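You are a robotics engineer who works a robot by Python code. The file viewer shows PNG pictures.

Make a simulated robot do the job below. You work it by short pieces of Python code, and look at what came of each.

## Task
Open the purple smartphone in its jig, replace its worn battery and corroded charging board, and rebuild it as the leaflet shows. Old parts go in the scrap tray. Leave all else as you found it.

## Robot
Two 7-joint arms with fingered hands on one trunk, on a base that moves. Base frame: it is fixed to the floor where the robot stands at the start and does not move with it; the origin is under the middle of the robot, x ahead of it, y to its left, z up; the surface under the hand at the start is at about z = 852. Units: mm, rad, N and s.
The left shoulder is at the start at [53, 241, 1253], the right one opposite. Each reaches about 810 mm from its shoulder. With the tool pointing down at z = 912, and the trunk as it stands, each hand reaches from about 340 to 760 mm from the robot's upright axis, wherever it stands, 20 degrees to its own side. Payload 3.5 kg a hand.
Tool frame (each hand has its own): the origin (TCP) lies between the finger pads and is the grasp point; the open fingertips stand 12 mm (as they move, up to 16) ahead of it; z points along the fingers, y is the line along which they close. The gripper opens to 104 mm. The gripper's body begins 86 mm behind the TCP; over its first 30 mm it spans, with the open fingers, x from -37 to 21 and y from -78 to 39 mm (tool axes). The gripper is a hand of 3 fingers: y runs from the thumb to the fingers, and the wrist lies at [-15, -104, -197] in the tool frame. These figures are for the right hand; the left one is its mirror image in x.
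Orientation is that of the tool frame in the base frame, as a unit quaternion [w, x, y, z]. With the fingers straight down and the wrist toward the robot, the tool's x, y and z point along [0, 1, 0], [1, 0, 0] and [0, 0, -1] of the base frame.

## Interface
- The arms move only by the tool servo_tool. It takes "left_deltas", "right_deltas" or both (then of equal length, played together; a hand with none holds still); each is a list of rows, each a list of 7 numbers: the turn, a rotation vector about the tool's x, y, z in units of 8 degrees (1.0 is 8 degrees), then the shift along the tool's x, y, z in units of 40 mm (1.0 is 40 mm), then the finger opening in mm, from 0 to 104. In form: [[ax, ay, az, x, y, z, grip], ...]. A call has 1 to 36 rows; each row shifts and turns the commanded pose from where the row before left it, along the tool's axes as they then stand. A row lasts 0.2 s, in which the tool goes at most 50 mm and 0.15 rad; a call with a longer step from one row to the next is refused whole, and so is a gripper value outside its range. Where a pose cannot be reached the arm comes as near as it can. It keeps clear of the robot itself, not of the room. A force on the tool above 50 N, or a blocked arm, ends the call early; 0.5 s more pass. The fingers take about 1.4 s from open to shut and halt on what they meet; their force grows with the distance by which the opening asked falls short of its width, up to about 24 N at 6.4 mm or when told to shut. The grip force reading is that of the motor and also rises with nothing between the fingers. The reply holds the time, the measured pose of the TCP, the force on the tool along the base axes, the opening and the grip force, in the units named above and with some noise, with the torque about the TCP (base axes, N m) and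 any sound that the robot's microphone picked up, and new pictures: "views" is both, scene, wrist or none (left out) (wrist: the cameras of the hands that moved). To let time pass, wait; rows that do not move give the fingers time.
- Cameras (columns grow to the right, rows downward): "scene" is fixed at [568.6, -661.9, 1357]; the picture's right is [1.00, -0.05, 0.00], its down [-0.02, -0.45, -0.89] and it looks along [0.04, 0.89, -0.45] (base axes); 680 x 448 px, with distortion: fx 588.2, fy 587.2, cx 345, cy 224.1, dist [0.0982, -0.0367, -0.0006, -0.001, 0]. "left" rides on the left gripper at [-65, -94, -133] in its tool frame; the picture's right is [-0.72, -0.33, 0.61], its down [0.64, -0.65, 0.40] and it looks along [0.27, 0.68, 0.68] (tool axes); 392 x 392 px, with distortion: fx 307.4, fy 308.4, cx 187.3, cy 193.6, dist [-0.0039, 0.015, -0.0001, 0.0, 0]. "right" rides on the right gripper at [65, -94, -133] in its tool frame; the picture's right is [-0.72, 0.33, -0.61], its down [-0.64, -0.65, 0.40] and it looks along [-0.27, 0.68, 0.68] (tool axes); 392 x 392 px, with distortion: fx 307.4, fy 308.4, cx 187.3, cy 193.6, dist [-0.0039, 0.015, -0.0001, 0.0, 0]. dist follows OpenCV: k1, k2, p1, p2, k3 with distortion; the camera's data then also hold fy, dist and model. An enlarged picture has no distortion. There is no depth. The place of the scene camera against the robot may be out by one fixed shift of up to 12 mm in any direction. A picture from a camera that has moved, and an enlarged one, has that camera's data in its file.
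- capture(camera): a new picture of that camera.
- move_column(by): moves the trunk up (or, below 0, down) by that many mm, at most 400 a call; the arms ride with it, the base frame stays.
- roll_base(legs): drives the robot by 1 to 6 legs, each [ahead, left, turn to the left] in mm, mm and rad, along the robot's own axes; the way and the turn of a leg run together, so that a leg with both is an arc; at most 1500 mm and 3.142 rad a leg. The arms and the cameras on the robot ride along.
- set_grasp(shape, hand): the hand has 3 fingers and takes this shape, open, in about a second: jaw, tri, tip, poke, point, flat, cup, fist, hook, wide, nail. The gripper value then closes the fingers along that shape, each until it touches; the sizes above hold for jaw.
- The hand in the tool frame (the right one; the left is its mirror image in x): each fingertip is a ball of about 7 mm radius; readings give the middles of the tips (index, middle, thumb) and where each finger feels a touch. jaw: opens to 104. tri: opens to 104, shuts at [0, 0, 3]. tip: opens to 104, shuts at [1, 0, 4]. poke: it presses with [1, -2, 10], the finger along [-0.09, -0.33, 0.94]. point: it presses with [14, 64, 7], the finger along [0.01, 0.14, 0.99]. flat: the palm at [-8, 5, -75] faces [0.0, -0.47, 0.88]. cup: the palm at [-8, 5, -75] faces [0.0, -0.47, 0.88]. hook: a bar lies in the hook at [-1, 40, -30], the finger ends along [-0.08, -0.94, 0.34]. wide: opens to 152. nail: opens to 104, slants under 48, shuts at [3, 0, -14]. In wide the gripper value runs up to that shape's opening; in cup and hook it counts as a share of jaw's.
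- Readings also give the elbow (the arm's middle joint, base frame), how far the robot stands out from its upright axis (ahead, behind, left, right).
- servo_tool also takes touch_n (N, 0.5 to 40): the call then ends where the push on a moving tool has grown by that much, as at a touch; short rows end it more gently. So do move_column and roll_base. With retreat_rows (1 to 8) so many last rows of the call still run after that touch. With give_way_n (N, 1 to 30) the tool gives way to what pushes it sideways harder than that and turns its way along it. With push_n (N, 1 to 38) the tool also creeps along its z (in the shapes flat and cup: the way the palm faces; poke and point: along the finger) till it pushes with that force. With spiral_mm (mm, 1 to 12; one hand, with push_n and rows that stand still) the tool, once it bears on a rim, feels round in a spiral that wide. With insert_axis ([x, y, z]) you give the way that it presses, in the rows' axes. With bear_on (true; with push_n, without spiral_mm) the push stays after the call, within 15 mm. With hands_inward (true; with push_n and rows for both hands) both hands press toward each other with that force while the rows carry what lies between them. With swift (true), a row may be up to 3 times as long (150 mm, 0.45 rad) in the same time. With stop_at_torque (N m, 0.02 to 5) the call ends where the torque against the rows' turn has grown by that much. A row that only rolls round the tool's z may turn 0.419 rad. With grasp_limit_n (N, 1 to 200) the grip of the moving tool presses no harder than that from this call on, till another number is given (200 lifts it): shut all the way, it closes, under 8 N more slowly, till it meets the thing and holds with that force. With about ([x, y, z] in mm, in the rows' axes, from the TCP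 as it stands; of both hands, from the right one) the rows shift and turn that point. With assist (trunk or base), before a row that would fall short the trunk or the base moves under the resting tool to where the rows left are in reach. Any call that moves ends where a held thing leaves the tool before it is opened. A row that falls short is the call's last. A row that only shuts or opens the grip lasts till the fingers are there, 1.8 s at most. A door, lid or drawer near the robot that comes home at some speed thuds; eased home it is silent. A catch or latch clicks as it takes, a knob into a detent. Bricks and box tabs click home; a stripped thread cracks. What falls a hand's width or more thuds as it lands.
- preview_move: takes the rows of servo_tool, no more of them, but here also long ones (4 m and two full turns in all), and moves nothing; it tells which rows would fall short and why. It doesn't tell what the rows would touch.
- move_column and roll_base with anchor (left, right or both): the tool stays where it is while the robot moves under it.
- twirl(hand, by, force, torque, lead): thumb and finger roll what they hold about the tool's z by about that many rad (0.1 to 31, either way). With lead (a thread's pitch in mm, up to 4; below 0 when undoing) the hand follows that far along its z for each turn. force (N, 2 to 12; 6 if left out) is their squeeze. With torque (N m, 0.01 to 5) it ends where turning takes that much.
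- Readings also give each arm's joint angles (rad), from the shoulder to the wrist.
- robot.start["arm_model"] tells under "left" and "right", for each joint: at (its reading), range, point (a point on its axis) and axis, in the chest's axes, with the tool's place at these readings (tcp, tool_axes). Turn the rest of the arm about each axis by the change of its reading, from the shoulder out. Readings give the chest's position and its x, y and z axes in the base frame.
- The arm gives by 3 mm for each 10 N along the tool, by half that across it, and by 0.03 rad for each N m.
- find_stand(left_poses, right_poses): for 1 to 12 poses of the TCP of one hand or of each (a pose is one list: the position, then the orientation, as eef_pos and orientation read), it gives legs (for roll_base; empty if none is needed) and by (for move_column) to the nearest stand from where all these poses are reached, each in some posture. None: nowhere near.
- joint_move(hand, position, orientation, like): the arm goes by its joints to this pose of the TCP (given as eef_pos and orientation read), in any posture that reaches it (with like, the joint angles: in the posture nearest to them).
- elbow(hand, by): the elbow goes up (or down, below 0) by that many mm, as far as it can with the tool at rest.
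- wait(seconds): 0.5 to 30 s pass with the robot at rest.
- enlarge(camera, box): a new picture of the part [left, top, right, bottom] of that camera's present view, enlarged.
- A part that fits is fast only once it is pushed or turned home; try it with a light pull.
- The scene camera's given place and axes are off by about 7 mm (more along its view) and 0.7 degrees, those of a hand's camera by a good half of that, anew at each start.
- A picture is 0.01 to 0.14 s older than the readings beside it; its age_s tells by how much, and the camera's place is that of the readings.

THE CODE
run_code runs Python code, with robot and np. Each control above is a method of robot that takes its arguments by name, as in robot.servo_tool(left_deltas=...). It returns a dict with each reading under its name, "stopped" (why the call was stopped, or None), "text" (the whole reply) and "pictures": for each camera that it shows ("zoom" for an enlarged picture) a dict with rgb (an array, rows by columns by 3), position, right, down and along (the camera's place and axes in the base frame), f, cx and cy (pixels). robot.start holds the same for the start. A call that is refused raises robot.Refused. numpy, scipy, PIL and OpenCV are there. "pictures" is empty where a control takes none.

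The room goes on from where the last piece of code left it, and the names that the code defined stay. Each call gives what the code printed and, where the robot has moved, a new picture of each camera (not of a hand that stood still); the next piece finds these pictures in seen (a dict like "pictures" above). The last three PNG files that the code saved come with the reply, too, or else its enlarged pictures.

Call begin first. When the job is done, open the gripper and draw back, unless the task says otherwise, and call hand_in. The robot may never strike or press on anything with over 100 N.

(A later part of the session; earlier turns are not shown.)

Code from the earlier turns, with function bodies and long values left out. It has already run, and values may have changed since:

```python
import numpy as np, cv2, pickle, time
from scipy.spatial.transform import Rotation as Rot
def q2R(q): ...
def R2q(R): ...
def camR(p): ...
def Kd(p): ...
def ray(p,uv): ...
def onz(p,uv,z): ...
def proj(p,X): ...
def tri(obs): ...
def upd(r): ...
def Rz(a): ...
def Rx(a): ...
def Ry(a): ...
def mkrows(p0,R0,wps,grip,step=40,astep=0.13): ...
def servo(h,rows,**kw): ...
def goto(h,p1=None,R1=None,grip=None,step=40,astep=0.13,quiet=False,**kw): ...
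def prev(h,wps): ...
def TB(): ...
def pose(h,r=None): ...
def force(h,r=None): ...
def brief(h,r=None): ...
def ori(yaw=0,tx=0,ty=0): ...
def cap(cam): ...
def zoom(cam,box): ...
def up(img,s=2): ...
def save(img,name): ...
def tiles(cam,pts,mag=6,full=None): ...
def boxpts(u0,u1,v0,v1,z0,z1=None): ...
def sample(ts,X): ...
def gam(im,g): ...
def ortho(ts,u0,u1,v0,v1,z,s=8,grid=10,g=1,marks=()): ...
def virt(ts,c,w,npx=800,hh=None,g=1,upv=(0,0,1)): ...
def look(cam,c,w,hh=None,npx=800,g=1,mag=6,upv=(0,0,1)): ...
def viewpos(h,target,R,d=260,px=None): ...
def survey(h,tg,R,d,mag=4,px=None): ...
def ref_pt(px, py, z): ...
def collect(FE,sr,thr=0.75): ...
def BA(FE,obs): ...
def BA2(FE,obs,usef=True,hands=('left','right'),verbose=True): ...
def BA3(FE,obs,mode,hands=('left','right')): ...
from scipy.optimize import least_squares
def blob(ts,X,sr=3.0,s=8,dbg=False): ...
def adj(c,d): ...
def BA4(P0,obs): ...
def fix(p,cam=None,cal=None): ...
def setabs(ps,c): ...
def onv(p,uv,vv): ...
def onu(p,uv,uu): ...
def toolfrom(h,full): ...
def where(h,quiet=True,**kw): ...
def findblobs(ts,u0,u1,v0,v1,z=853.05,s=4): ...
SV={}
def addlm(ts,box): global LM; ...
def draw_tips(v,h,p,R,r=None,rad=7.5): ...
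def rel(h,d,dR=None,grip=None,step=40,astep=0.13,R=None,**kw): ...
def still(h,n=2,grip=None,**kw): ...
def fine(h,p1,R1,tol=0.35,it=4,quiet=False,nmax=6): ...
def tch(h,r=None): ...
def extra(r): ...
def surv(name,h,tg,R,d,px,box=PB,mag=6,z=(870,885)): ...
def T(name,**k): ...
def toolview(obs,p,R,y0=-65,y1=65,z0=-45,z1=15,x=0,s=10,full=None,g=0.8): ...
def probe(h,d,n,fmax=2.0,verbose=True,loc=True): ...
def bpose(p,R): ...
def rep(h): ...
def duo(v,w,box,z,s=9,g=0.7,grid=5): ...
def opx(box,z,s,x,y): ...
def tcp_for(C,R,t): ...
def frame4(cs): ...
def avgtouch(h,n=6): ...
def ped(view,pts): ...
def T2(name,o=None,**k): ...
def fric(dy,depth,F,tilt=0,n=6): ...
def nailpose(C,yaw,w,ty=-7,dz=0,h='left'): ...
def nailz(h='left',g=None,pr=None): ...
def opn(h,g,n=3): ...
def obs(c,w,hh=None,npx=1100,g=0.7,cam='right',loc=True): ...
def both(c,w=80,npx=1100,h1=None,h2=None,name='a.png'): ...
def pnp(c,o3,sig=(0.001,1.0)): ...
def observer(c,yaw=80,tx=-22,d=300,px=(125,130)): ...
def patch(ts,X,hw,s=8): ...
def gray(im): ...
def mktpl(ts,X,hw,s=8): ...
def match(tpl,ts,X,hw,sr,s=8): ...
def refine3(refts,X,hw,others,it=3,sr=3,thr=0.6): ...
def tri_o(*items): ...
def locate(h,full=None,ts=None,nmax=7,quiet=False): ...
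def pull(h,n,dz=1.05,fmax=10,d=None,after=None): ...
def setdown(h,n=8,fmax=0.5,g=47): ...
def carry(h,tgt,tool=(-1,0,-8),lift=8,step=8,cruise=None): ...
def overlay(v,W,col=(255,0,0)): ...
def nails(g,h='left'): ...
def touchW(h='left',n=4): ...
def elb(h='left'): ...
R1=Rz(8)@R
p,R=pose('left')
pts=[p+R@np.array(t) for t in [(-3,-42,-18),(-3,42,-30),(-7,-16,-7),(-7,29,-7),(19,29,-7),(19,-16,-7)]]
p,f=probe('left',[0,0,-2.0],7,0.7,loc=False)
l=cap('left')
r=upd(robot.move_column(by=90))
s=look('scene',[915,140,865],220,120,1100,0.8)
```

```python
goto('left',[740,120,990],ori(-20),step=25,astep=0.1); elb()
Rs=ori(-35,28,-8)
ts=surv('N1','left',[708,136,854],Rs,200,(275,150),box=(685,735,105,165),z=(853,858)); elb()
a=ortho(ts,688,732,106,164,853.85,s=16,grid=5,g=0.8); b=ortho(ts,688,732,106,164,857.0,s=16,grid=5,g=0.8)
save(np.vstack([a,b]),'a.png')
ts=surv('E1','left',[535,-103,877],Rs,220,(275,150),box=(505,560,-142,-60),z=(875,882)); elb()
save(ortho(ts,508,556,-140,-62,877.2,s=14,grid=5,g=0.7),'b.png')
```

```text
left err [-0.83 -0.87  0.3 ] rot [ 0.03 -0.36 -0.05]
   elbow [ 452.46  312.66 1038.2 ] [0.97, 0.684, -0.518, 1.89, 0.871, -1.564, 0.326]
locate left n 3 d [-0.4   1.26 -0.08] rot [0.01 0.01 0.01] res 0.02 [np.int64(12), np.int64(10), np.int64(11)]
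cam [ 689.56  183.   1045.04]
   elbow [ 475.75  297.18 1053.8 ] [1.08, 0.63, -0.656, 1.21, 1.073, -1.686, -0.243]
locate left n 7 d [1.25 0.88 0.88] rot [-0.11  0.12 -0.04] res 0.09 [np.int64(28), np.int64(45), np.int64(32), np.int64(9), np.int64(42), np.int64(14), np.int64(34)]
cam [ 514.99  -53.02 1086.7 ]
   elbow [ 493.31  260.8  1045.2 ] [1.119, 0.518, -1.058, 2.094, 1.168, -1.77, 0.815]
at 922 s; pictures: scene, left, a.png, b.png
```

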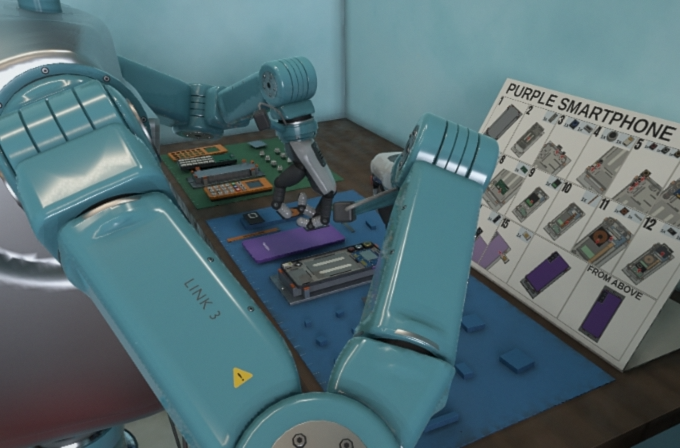

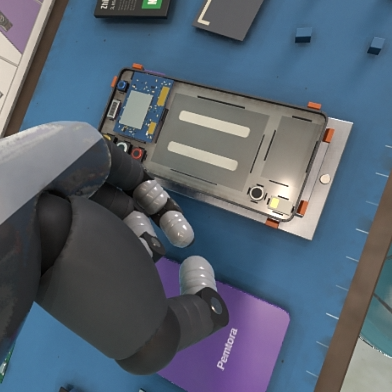

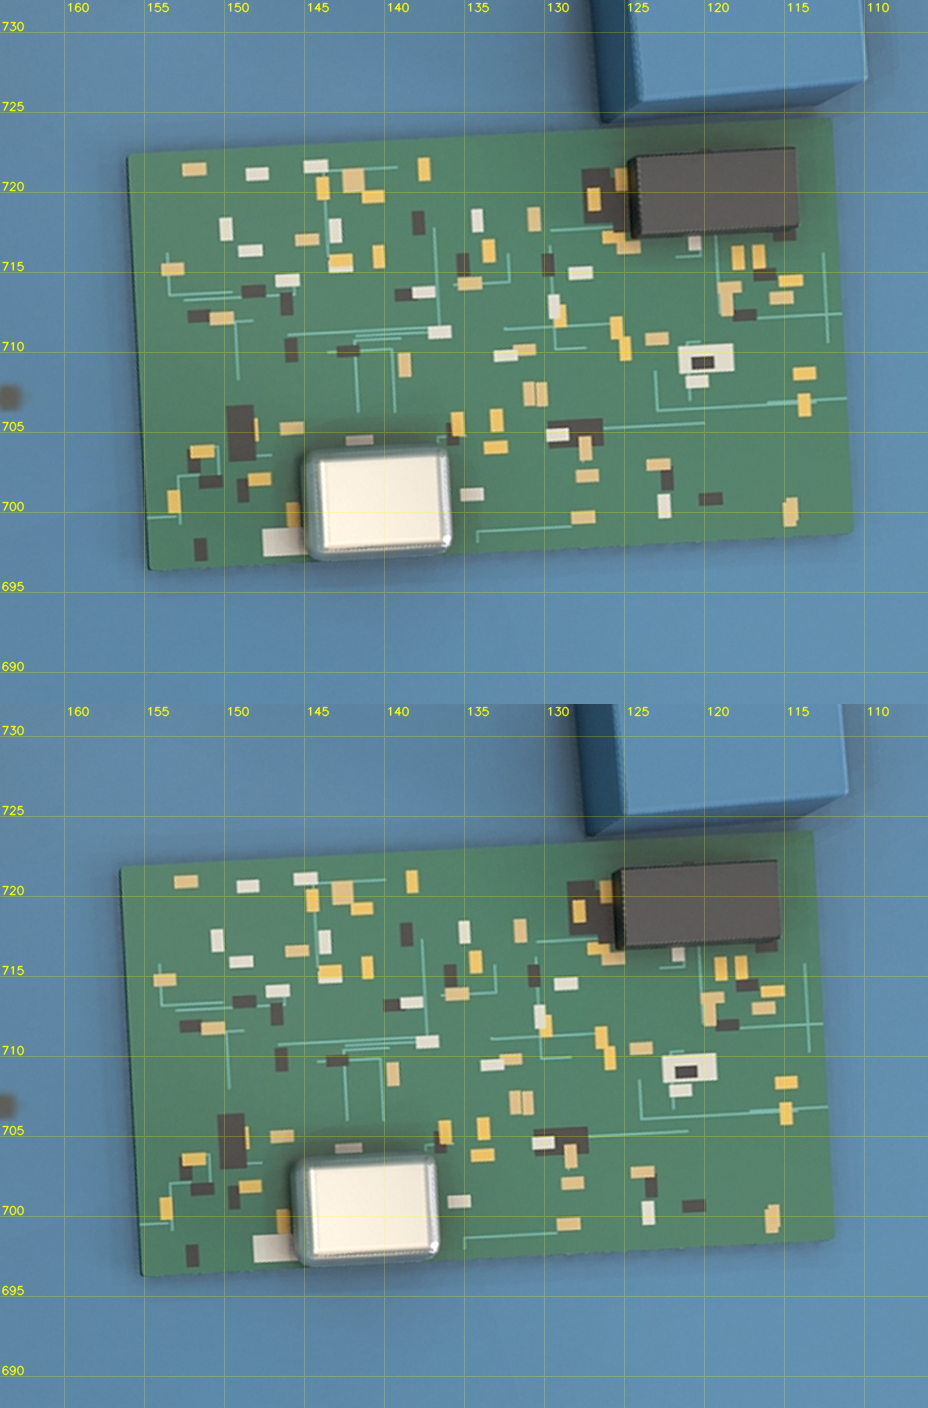

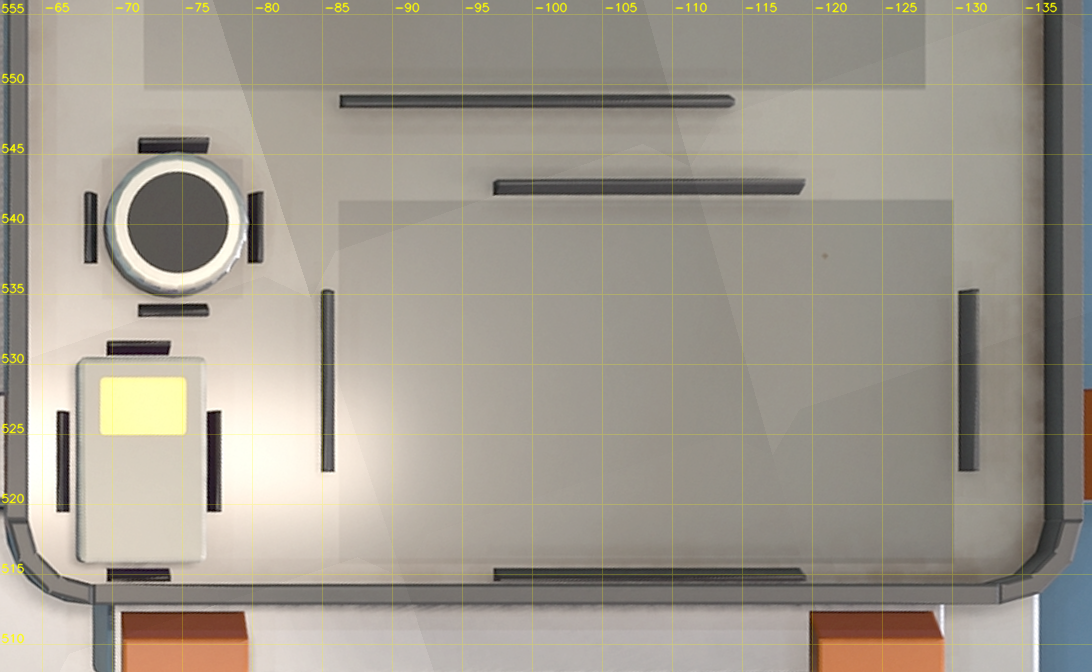

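```python
src='''
def lgrid(x,y,z,hw,s):
    n=int(round(2*hw*s)); a=(np.arange(n)-(n-1)/2)/s
    Xg,Yg=np.meshgrid(x-a,y-a,indexing='ij'); return np.dstack([Xg,Yg,np.full_like(Xg,z)])
def lsample(ts,c,R,L): return sample(ts,L@R.T+c)
def gray2(im,s):
    g=np.log(cv2.cvtColor(im,cv2.COLOR_RGB2GRAY).astype(np.float32)+12); return cv2.GaussianBlur(g,(0,0),0.13*s)-cv2.GaussianBlur(g,(0,0),1.0*s)
def mkpart(ts,c,R,pts,hw=3,s=8,box=None):
    P=dict(pts=[],tpl=[],hw=hw,s=s,box=box); m=2*s
    for q in pts:
        t=gray2(lsample(ts,np.array(c,float),R,lgrid(*q,hw+2,s)),s)[m:-m,m:-m]
        gx=cv2.Sobel(t,cv2.CV_32F,1,0); gy=cv2.Sobel(t,cv2.CV_32F,0,1); ev=np.linalg.eigvalsh([[np.mean(gx*gx),np.mean(gx*gy)],[np.mean(gx*gy),np.mean(gy*gy)]])
        if ev[0]>0.15*ev[1] and t.std()>0.03: P['pts'].append(np.array(q,float)); P['tpl'].append(t)
    print('part with',len(P['pts']),'of',len(pts),'patches'); return P
def track(P,views,c,R,sr=(3,1.2,0.8),thr=0.7,quiet=False,sig=(0.2,5)):
    c=np.array(c,float); s=P['s']; hw=P['hw']; c0,R0=c.copy(),R.copy()
    for r_ in sr:
        r_=round(r_*s)/s; ob=[]; cnt=[]
        for ts in views:
            o=fix(ts[0])['position']; n=0
            for q,t in zip(P['pts'],P['tpl']):
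                im=lsample(ts,c,R,lgrid(*q,hw+r_,s))
                if (im.sum(2)==0).mean()>0.02: continue
                res=cv2.matchTemplate(gray2(im,s),t,cv2.TM_CCOEFF_NORMED); _,mx,_,(x,y)=cv2.minMaxLoc(res)
                if mx<thr or not(0<x<res.shape[1]-1 and 0<y<res.shape[0]-1): continue
                dx=.5*(res[y,x-1]-res[y,x+1])/(res[y,x-1]-2*res[y,x]+res[y,x+1]); dy=.5*(res[y-1,x]-res[y+1,x])/(res[y-1,x]-2*res[y,x]+res[y+1,x])
                Y=c+R@(q+[-((y+dy)/s-r_),-((x+dx)/s-r_),0]); d=Y-o; ob.append((q,o,d/np.linalg.norm(d))); n+=1
            cnt.append(n)
        if len(ob)<3: print('track: too few',cnt); return c,R,None
        Q=np.array([b[0] for b in ob]); O=np.array([b[1] for b in ob]); D=np.array([b[2] for b in ob])
        def f(x):
            X=Q@(Rot.from_rotvec(x[:3]).as_matrix()@R0).T+c0+x[3:]
            return np.r_[np.cross(X-O,D).ravel()/0.04,x[:3]/sig[0],x[3:]/sig[1]]
        x0=np.r_[Rot.from_matrix(R@R0.T).as_rotvec(),c-c0]
        so=least_squares(f,x0,x_scale=[.01]*3+[1]*3,loss='soft_l1',f_scale=3); so=least_squares(f,so.x,x_scale=[.01]*3+[1]*3,loss='cauchy',f_scale=2)
        R=Rot.from_rotvec(so.x[:3]).as_matrix()@R0; c=c0+so.x[3:]
    sd=np.sqrt(np.diag(np.linalg.inv(so.jac.T@so.jac)))
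    if not quiet: print('track n',cnt,'c',c,'rot',np.degrees(Rot.from_matrix(R).as_rotvec()),'res',np.round(np.median(np.linalg.norm(so.fun[:-6].reshape(-1,3),axis=1))*0.04,3),'sd',np.degrees(sd[:3]),sd[3:])
    return c,R,cnt
def drawbox(v,c,R,box,im=None,col=(255,0,0),z=0):
    im=v['rgb'].copy() if im is None else im
    x0,x1,y0,y1=box; uv=proj(v,np.array([[x0,y0,z],[x1,y0,z],[x1,y1,z],[x0,y1,z]])@R.T+c)
    cv2.polylines(im,[np.round(uv*8).astype(np.int32)],True,col,1,cv2.LINE_AA,3); return im
'''
open('lib10.py','w').write(src); exec(src)
cN=np.array([710.5,133.4,853.85]); RN=Rz(3.0)
pts=[(x,y,0) for x in np.arange(-9.5,10,3.8) for y in np.arange(-18.5,19,3.7) if not(x<-2.5 and -1<y<16.5) and not(x>2.5 and y<-5.5)]
PB_=mkpart(SV['N1']['ts'],cN,RN,pts,3,box=(-13,13,-22,22))
im=lsample(SV['N1']['ts'],cN,RN,lgrid(0,0,0,25,20)); 
cv2.rectangle(im,(int((25-22)*20),int((25-13)*20)),(int((25+22)*20),int((25+13)*20)),(255,0,0),1); save(im[200:800],'b.png')
CP=np.array([700.3,141.2,857.05])
pu,Ru=nailpose([CP[0]+0.8,CP[1],855.2],-90,9.0,-7); pu=pu+[0,-0.2,0]
goto('left',pu+[-20,-20,110],ori(-70),step=25,astep=0.1); elb()
goto('left',pu+[0,0,14],Ru,step=20,astep=0.1); elb(); opn('left',9.5)
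p,R=fine('left',pu+[0,0,4.5],Ru,it=3); W=nailz()
x=obs(cN,80,60,cam='left'); c,Rr,n=track(PB_,[x['ts']],cN,RN)
save(drawbox(x,c,Rr,PB_['box'],overlay(x,W)),'a.png')
```

```text
part with 48 of 48 patches
left err [ 1.3   1.19 -2.  ] rot [-0.46  0.02  0.32]
   elbow [ 428.9   360.53 1080.7 ] [1.045, 0.915, -0.757, 1.754, 1.58, -1.33, -0.585]
left err [-0.45  0.16  1.3 ] rot [ 0.23  0.46 -0.32]
   elbow [ 472.61  303.1  1056.7 ] [1.094, 0.672, -0.873, 1.204, 1.63, -1.543, -1.176]
 fine left n 6 e [  2.94   0.2  -10.1 ] er [-0.26 -0.49  0.2 ]
locate: only 1 landmarks
 fine left n 1 e [-0.51 -0.11 -0.02] er [-0.17 -0.08  0.12]
 fine left n 6 e [ 0.56 -0.5  -0.4 ] er [ 0.16  0.43 -0.27]
 fine left n 6 e [-0.75 -0.14  0.47] er [-0.02 -0.05  0.16]
  nails idx [698.66 133.24 859.03] [707.08 133.59 859.47] th [705.9  148.72 859.35] [697.62 149.07 860.8 ]
track n [6] c [710.66 133.12 853.52] rot [-0.12  0.09  2.8 ] res 0.008 sd [0.83 0.82 0.48] [0.29 0.43 0.71]
at 928 s; pictures: scene, left, b.png, a.png
```

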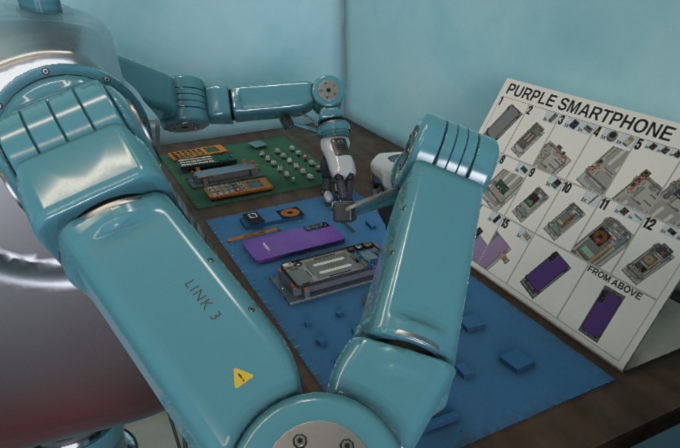

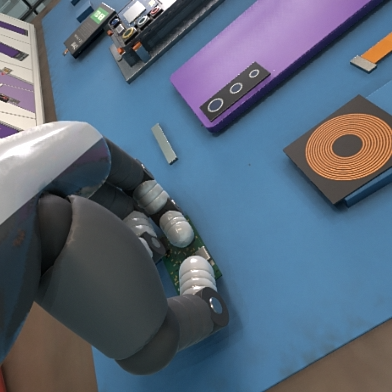

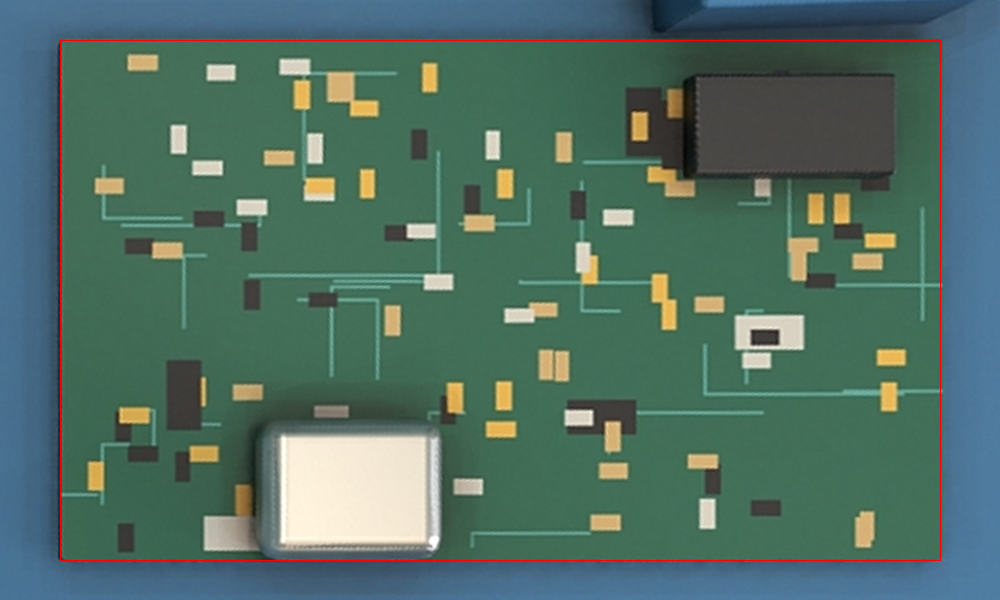

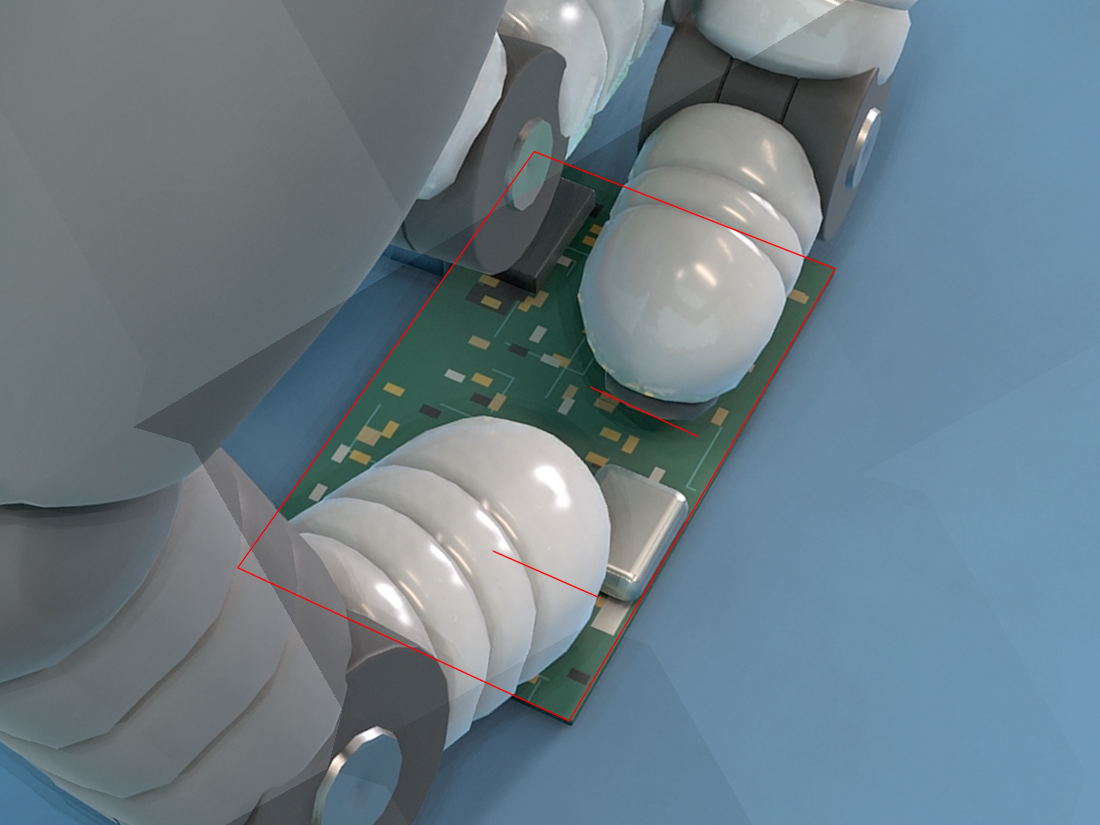

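```python
rel('left',[-1.1,0,-1.05])
p,f=probe('left',[0,0,-1.05],6,0.6)
touchW(n=2); W=nailz()
x=obs(cN,80,60,cam='left'); save(overlay(x,W),'a.png')
```

```text
0 [702.66 139.78 849.09] F [ 0.06 -0.03 -0.14] gap 10.1 None
   1 [702.64 139.71 848.03] F [ 0.14 -0.26 -0.37] gap 10.1 None
   2 [702.64 139.7  847.1 ] F [-0.04  0.11 -0.19] gap 10.1 None
   3 [702.65 139.65 846.28] F [-0.25  0.09  0.34] gap 10.2 [[-3.0, 12.5, -7.1], None, None]
   4 [702.69 139.74 845.84] F [-0.24 -0.18  1.19] gap 10.5 [[-4.5, 14.2, -7.1], None, None]
   idx [-4.5 13.9 -7.3] mid None th None F [-0.01  0.54  2.13] gap,gf [10.05  0.05] tips [ -3.4  12.7 -13.8  -3.  -12.5 -15.1]
   tcp [702.53 139.67 846.06] touch world [array([698.9, 125.4, 853.2]), None, None]
  nails idx [697.1  132.74 854.13] [705.52 133.09 854.58] th [704.36 148.11 854.44] [696.08 148.48 855.88]
at 936 s; pictures: scene, left, a.png
```

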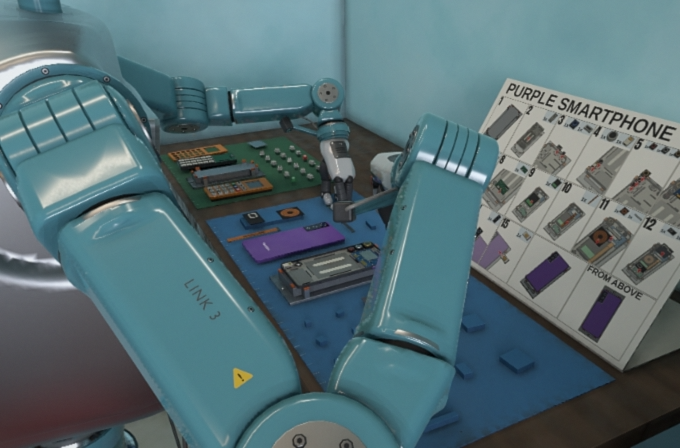

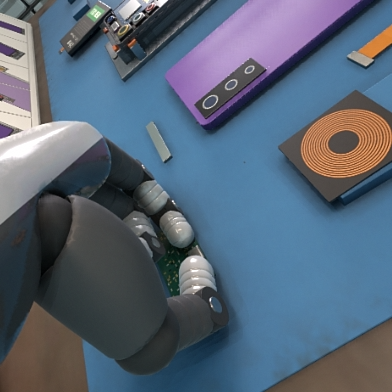

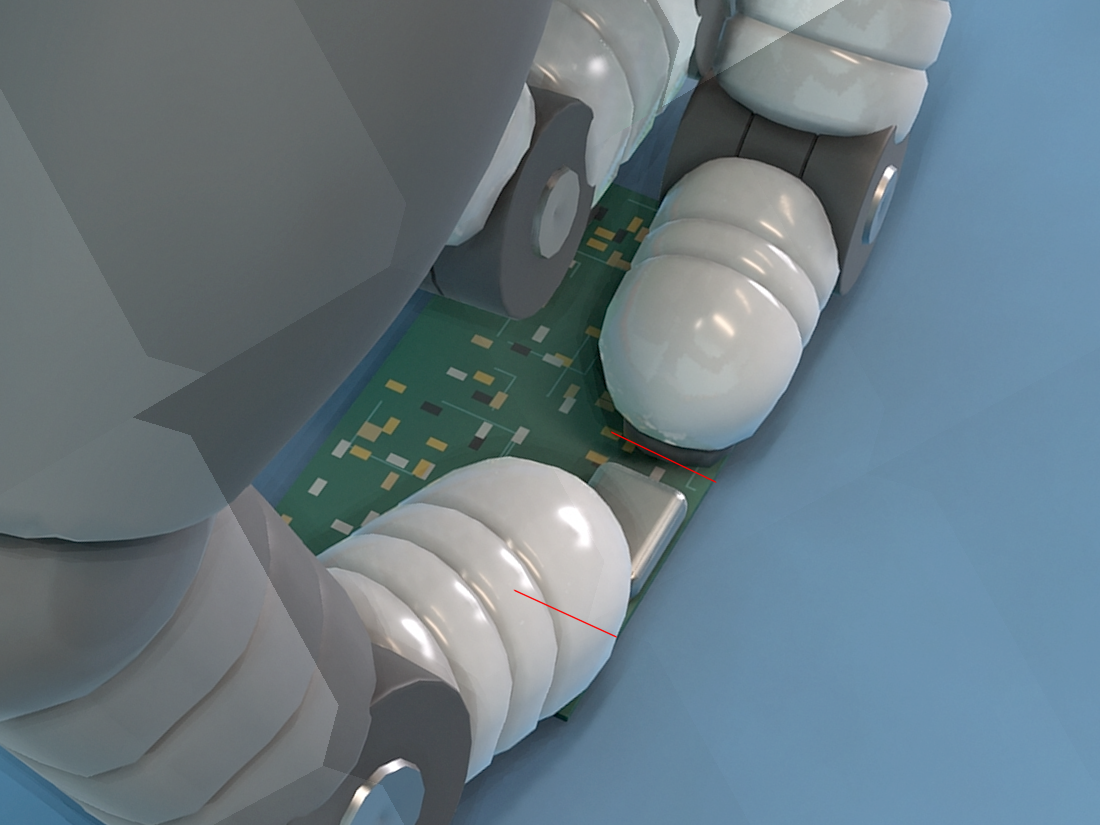

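```python
rel('left',[1.1,0,1.2]); still('left',2); rep('left'); nailz()
r=still('left',5,grip=0,grasp_limit_n=7); rep('left'); touchW(n=2)
pull('left',2,fmax=3)
r=rel('left',[-2,0,10],step=2.5); touchW(n=2)
p,R,n=where('left')
x=obs(cN+[0,0,12],80,60,cam='left'); c,Rr,n=track(PB_,[x['ts']],cN+[-2,0,12],RN,sr=(4,1.5,0.8))
save(drawbox(x,c,Rr,PB_['box']),'a.png')
```

```text
left p [705.83 140.04 846.8 ] F [-0.63  0.68  1.42] gap 9.6 gf 0.0 [[-2.9, 14.3, -6.2], None, None]
locate: only 1 landmarks
  nails idx [698.27 133.37 854.47] [706.69 133.72 854.91] th [705.53 148.35 854.73] [697.24 148.71 856.18]
   left p [705.79 139.95 846.6 ] F [-0.17 -0.24  0.95] gap 3.0 gf 7.3 [[-0.5, 1.7, -8.2], None, [-0.8, -6.8, -8.0]]
   idx [-0.85  2.15 -8.4 ] mid None th [-0.8  -7.55 -8.05] F [-0.38 -0.18  0.79] gap,gf [3. 7.] tips [ -4.4   7.8 -12.8  -2.2 -12.2 -14.4]
locate: only 1 landmarks
   tcp [703.79 140.16 846.32] touch world [array([704. , 137.6, 854.6]), None, array([704. , 147.3, 854.8])]
   left p [705.98 139.64 847.  ] F [-0.22 -0.19  0.01] gap 3.2 gf 6.8 [[-1.5, 2.0, -6.9], None, [-1.2, -7.4, -8.1]]
   left p [705.07 140.05 849.3 ] F [-0.05  0.12  0.41] gap 3.2 gf 7.2 [[-1.1, 2.0, -7.2], None, [-1.4, -7.0, -8.3]]
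   idx [-2.25  2.2  -8.25] mid None th [-1.9  -7.1  -7.95] F [ 0.04  0.07 -0.19] gap,gf [3.45 6.9 ] tips [ -3.8    6.6  -12.6   -3.25 -12.   -15.1 ]
   tcp [701.97 141.05 857.76] touch world [array([700.7, 138.4, 866.1]), None, array([701.1, 147.7, 866.2])]
track n [7] c [708.39 135.51 863.53] rot [ 5.98 -0.08  4.19] res 0.013 sd [0.71 0.91 0.39] [0.49 0.65 1.1 ]
at 944 s; pictures: scene, left, a.png
```

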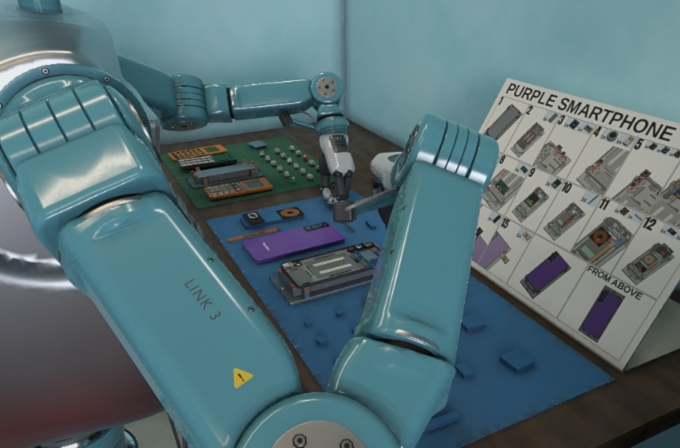

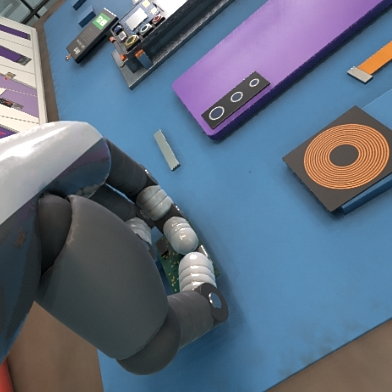

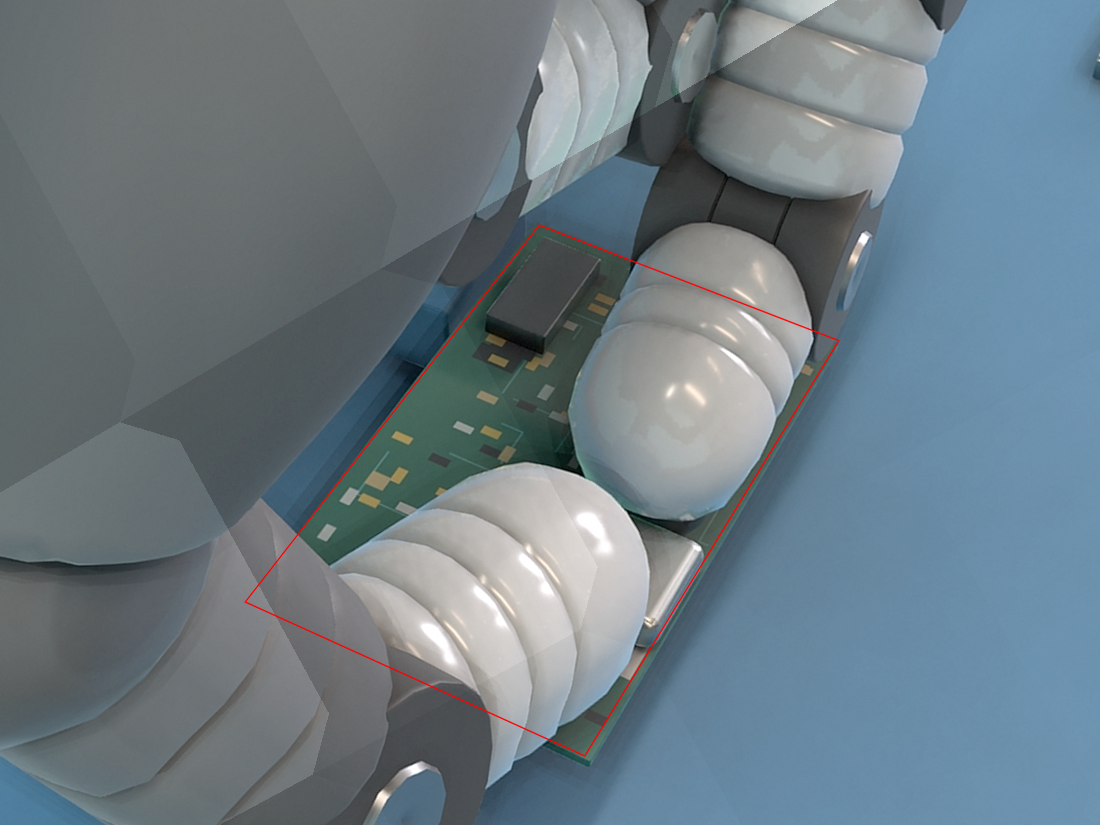

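```python
SB=np.array([528.87,-108.48,876.7])
p,R,n=where('left'); HB=(R.T@(c-p),R.T@Rr)   # part in tool
r=rel('left',[0,0,38],step=5); rep('left')
tgt=SB+[0,0,25]; d=tgt-(c+[0,0,38])
r=rel('left',d,Rz(-4.2),step=10); rep('left'); elb()
observer(SB+[0,0,5],65,-12,290); elb('right')
def partnow(H,h='left'):
    p,R,n=where(h); return p+R@H[0],R@H[1],p,R
c,Rr,p,R=partnow(HB); print(c)
r=rel('left',SB+[0,0,9]-c,step=4); rep('left')
c,Rr,p,R=partnow(HB)
v=obs(c,75,40); x=obs(c,75,58,cam='left')
c,Rr,n=track(PB_,[x['ts'],v['ts']],c,Rr,thr=0.6)
save(np.vstack([drawbox(v,c,Rr,PB_['box']),drawbox(x,c,Rr,PB_['box'])]),'a.png')
```

```text
left p [703.97 139.56 895.9 ] F [-0.29  0.57  0.5 ] gap 2.8 gf 7.4 [[-2.5, 3.4, -8.2], None, [-3.5, -6.1, -7.8]]
STOPPED: stopped in row 31 (left hand): the held thing left the tool; the commanded pose is now the measured one
   left p [ 525.81 -102.74  896.1 ] F [-0.07 -0.41  1.5 ] gap 0.0 gf 7.2 None
  >> stopped in row 31 (left hand): the held thing left the tool; the commanded pose is now the measured one
   elbow [ 484.05  239.86 1012.9 ] [1.007, 0.447, -1.094, 2.026, 1.309, -1.388, -0.251]
observer tcp [ 536.37 -251.41  924.76] cam [ 426.92 -332.34 1035.31]
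   elbow [ 320.67 -599.44 1024.  ] [0.333, 1.012, -0.415, 2.463, 1.201, -1.03, -0.157]
[ 530.79 -108.89  902.27]
   left p [ 524.81 -102.28  879.6 ] F [ 0.52  0.42 -0.2 ] gap 0.0 gf 7.5 None
track: too few [0, 1]
at 956 s; pictures: scene, right, left, a.png
```

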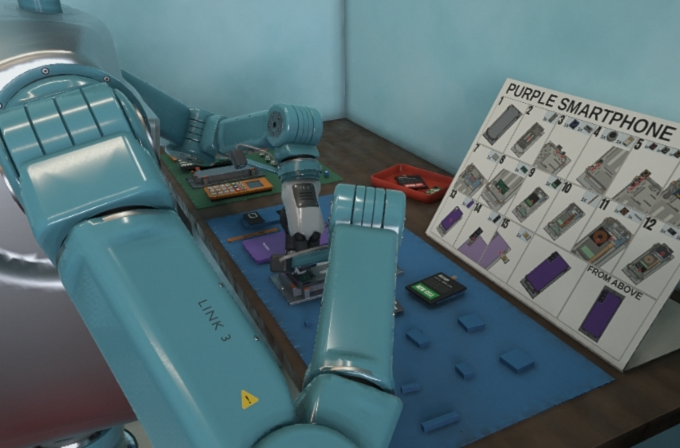

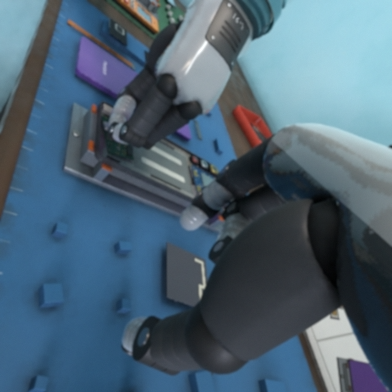

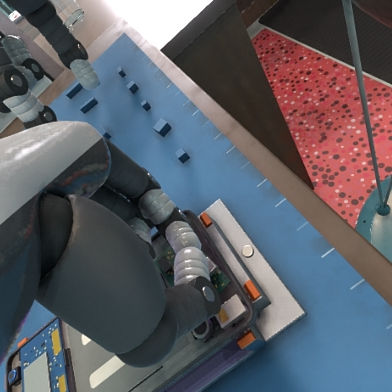

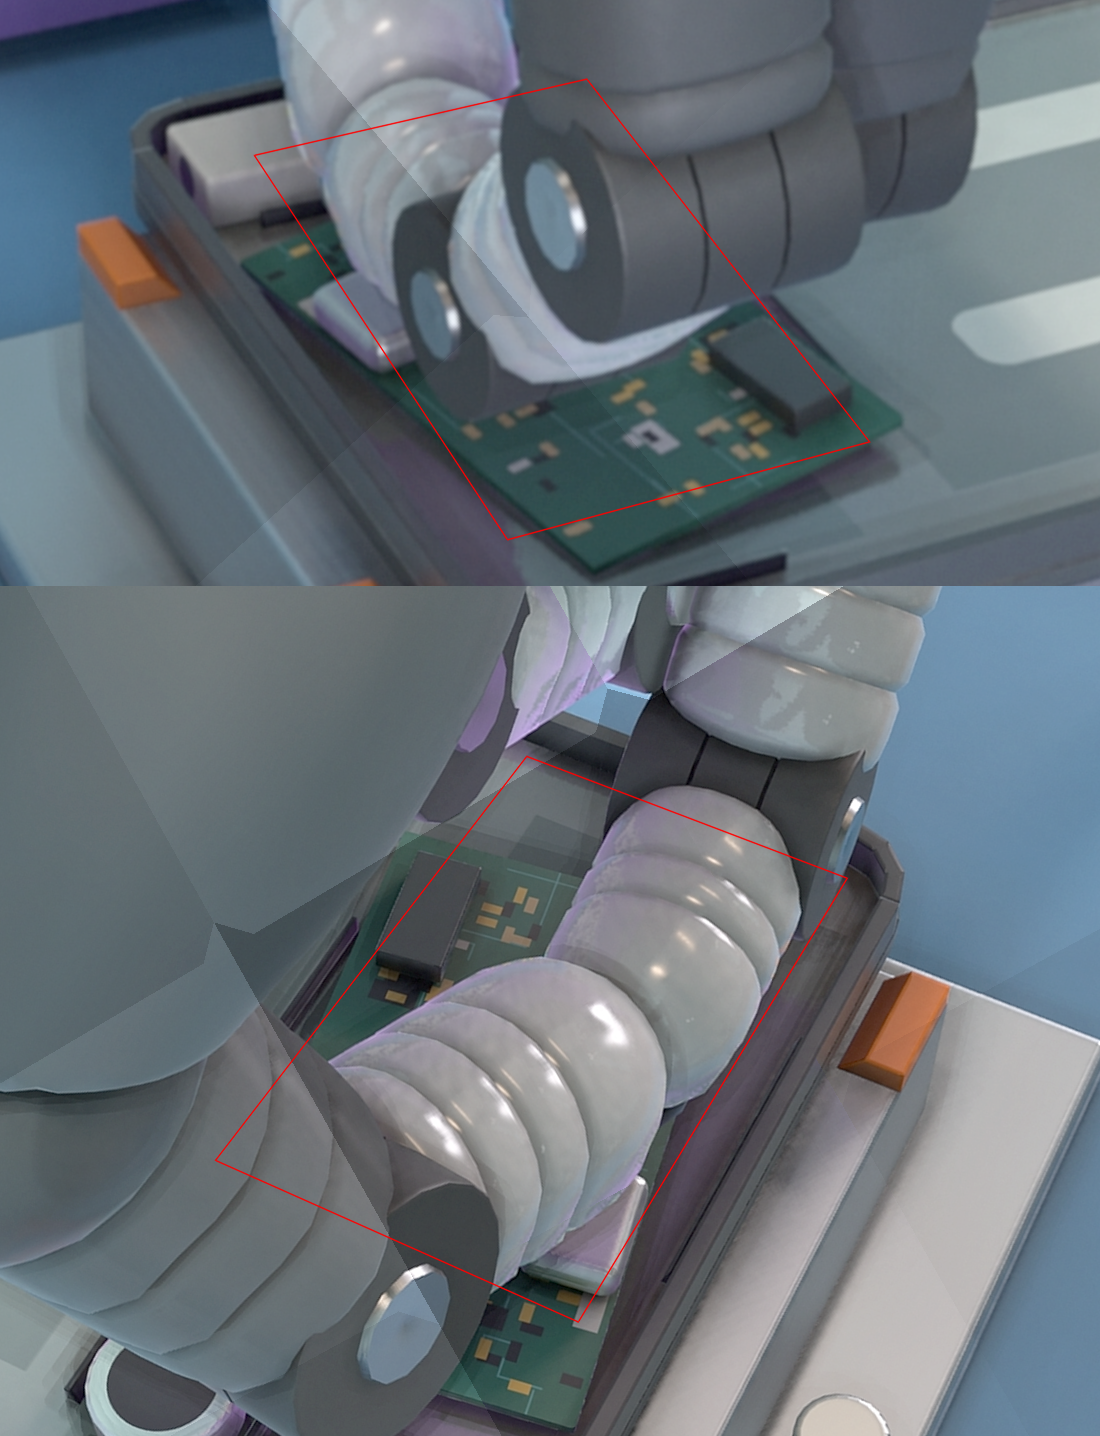

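```python
rel('left',[0,0,40],step=8); opn('left',10)
ts=surv('E2','left',[535,-103,877],Rs,220,(275,150),box=(505,560,-142,-60),z=(875,882)); elb()
a=ortho(ts,508,556,-140,-62,878,s=14,grid=5,g=0.7)
v=obs(SB,75,40)
save(np.vstack([a,v['rgb'][:,:a.shape[1]]]),'a.png')
```

```text
locate left n 7 d [-0.45  1.56  0.29] rot [-0.14  0.12 -0.01] res 0.09 [np.int64(28), np.int64(45), np.int64(32), np.int64(9), np.int64(42), np.int64(14), np.int64(34)]
cam [ 514.51  -53.08 1085.82]
   elbow [ 494.26  264.11 1050.7 ] [1.136, 0.527, -1.079, 2.098, 1.175, -1.756, 0.826]
at 961 s; pictures: scene, left, a.png
```

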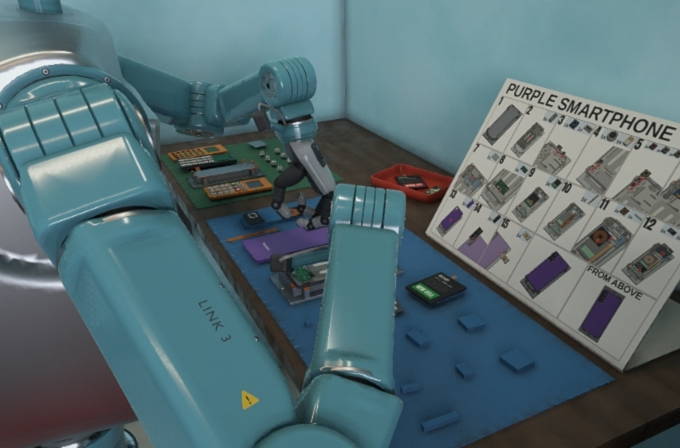

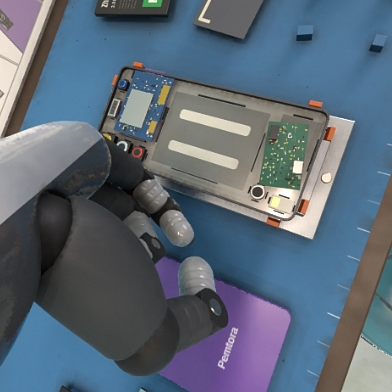

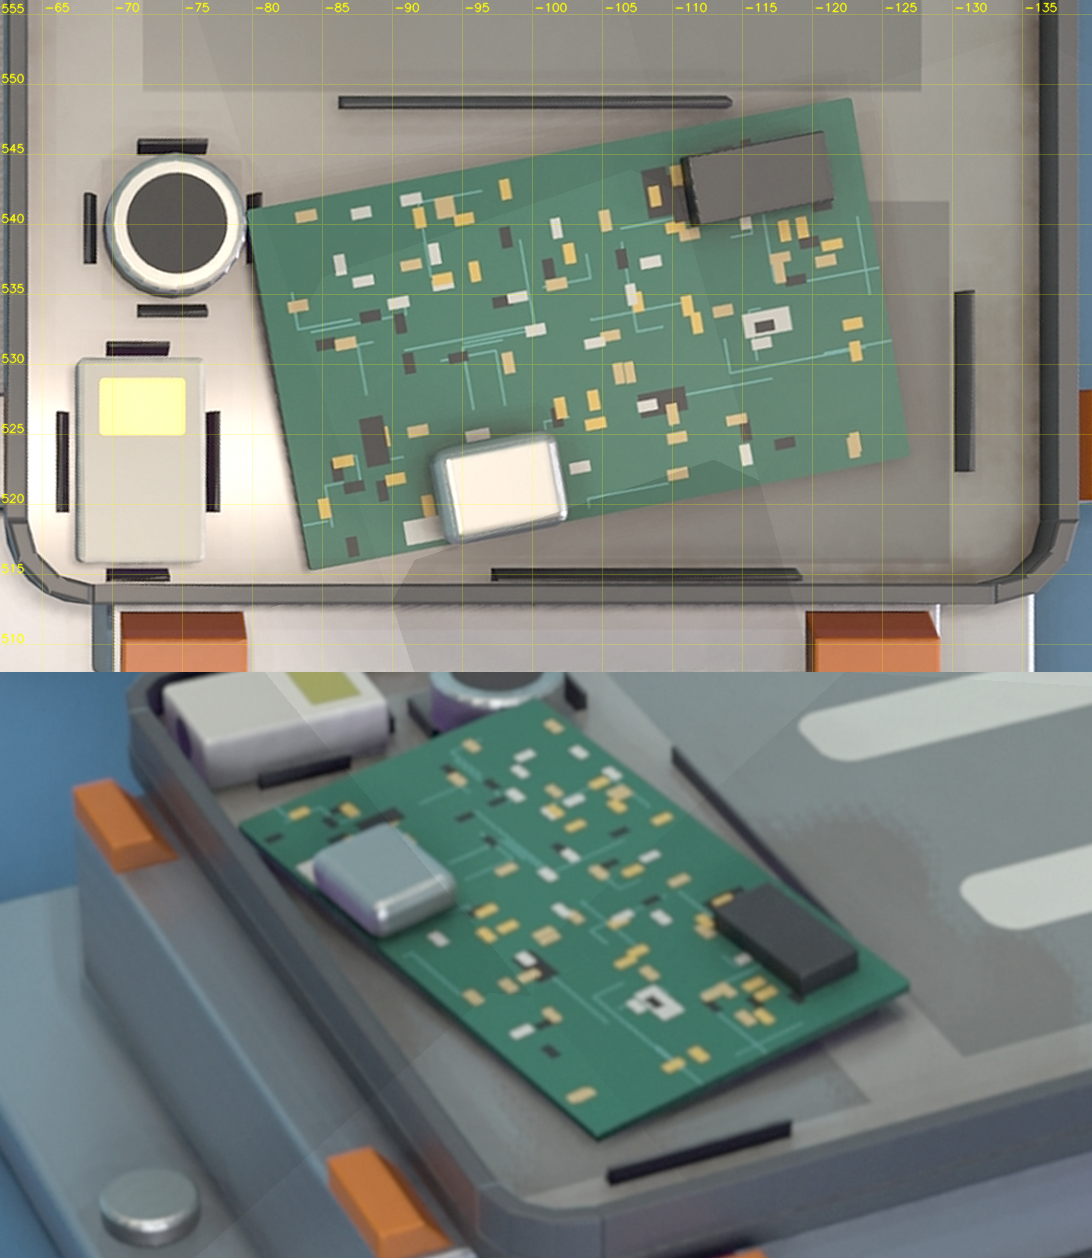

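```python
c,Rr,n=track(PB_,[ts,v['ts']],[532.2,-103.3,878.2],Rz(10.6),thr=0.6)
PORT=np.array([-9.75,8.3,3.2])
CP=c+Rr@PORT; yw=np.degrees(np.arctan2(Rr[1,0],Rr[0,0])); print(CP,yw)
pu,Ru=nailpose(CP+[1.0,0,-1.8],-93+yw,9.0,-7); pu=pu+[0,-0.2,0]
goto('left',pu+[0,0,40],Ru,step=20,astep=0.1); elb(); opn('left',9.5)
goto('left',pu+[0,0,10],Ru,step=10); 
p,R=fine('left',pu+[0,0,3.5],Ru,it=3); W=nailz()
v,x=both(c,75); save(np.vstack([overlay(v,W),overlay(x,W)]),'a.png')
```

```text
track n [48, 48] c [ 532.11 -103.38  878.12] rot [ 1.81 -3.7  10.75] res 0.03 sd [0.03 0.08 0.02] [0.01 0.01 0.01]
[520.8  -97.16 880.87] 10.70465799837173
left err [0.8  0.21 1.23] rot [-0.11  0.33  0.04]
   elbow [ 480.15  256.22 1020.1 ] [1.025, 0.511, -1.098, 2.145, 1.223, -1.349, 0.016]
left err [ 0.19  0.81 -0.57] rot [ 0.28 -0.2  -0.02]
 fine left n 6 e [ 1.21 -0.4  -6.19] er [-0.21  0.29 -0.08]
 fine left n 6 e [-0.37  0.74  0.12] er [0.32 0.01 0.43]
 fine left n 6 e [-0.52 -0.32 -0.1 ] er [ 0.01 -0.38 -0.07]
 fine left n 6 e [ 0.63  0.1  -0.05] er [-0.24  0.27 -0.05]
  nails idx [ 519.12 -106.04  882.33] [ 527.41 -104.53  882.82] th [524.1  -89.21 882.77] [515.83 -90.01 884.16]
at 967 s; pictures: scene, left, a.png
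```

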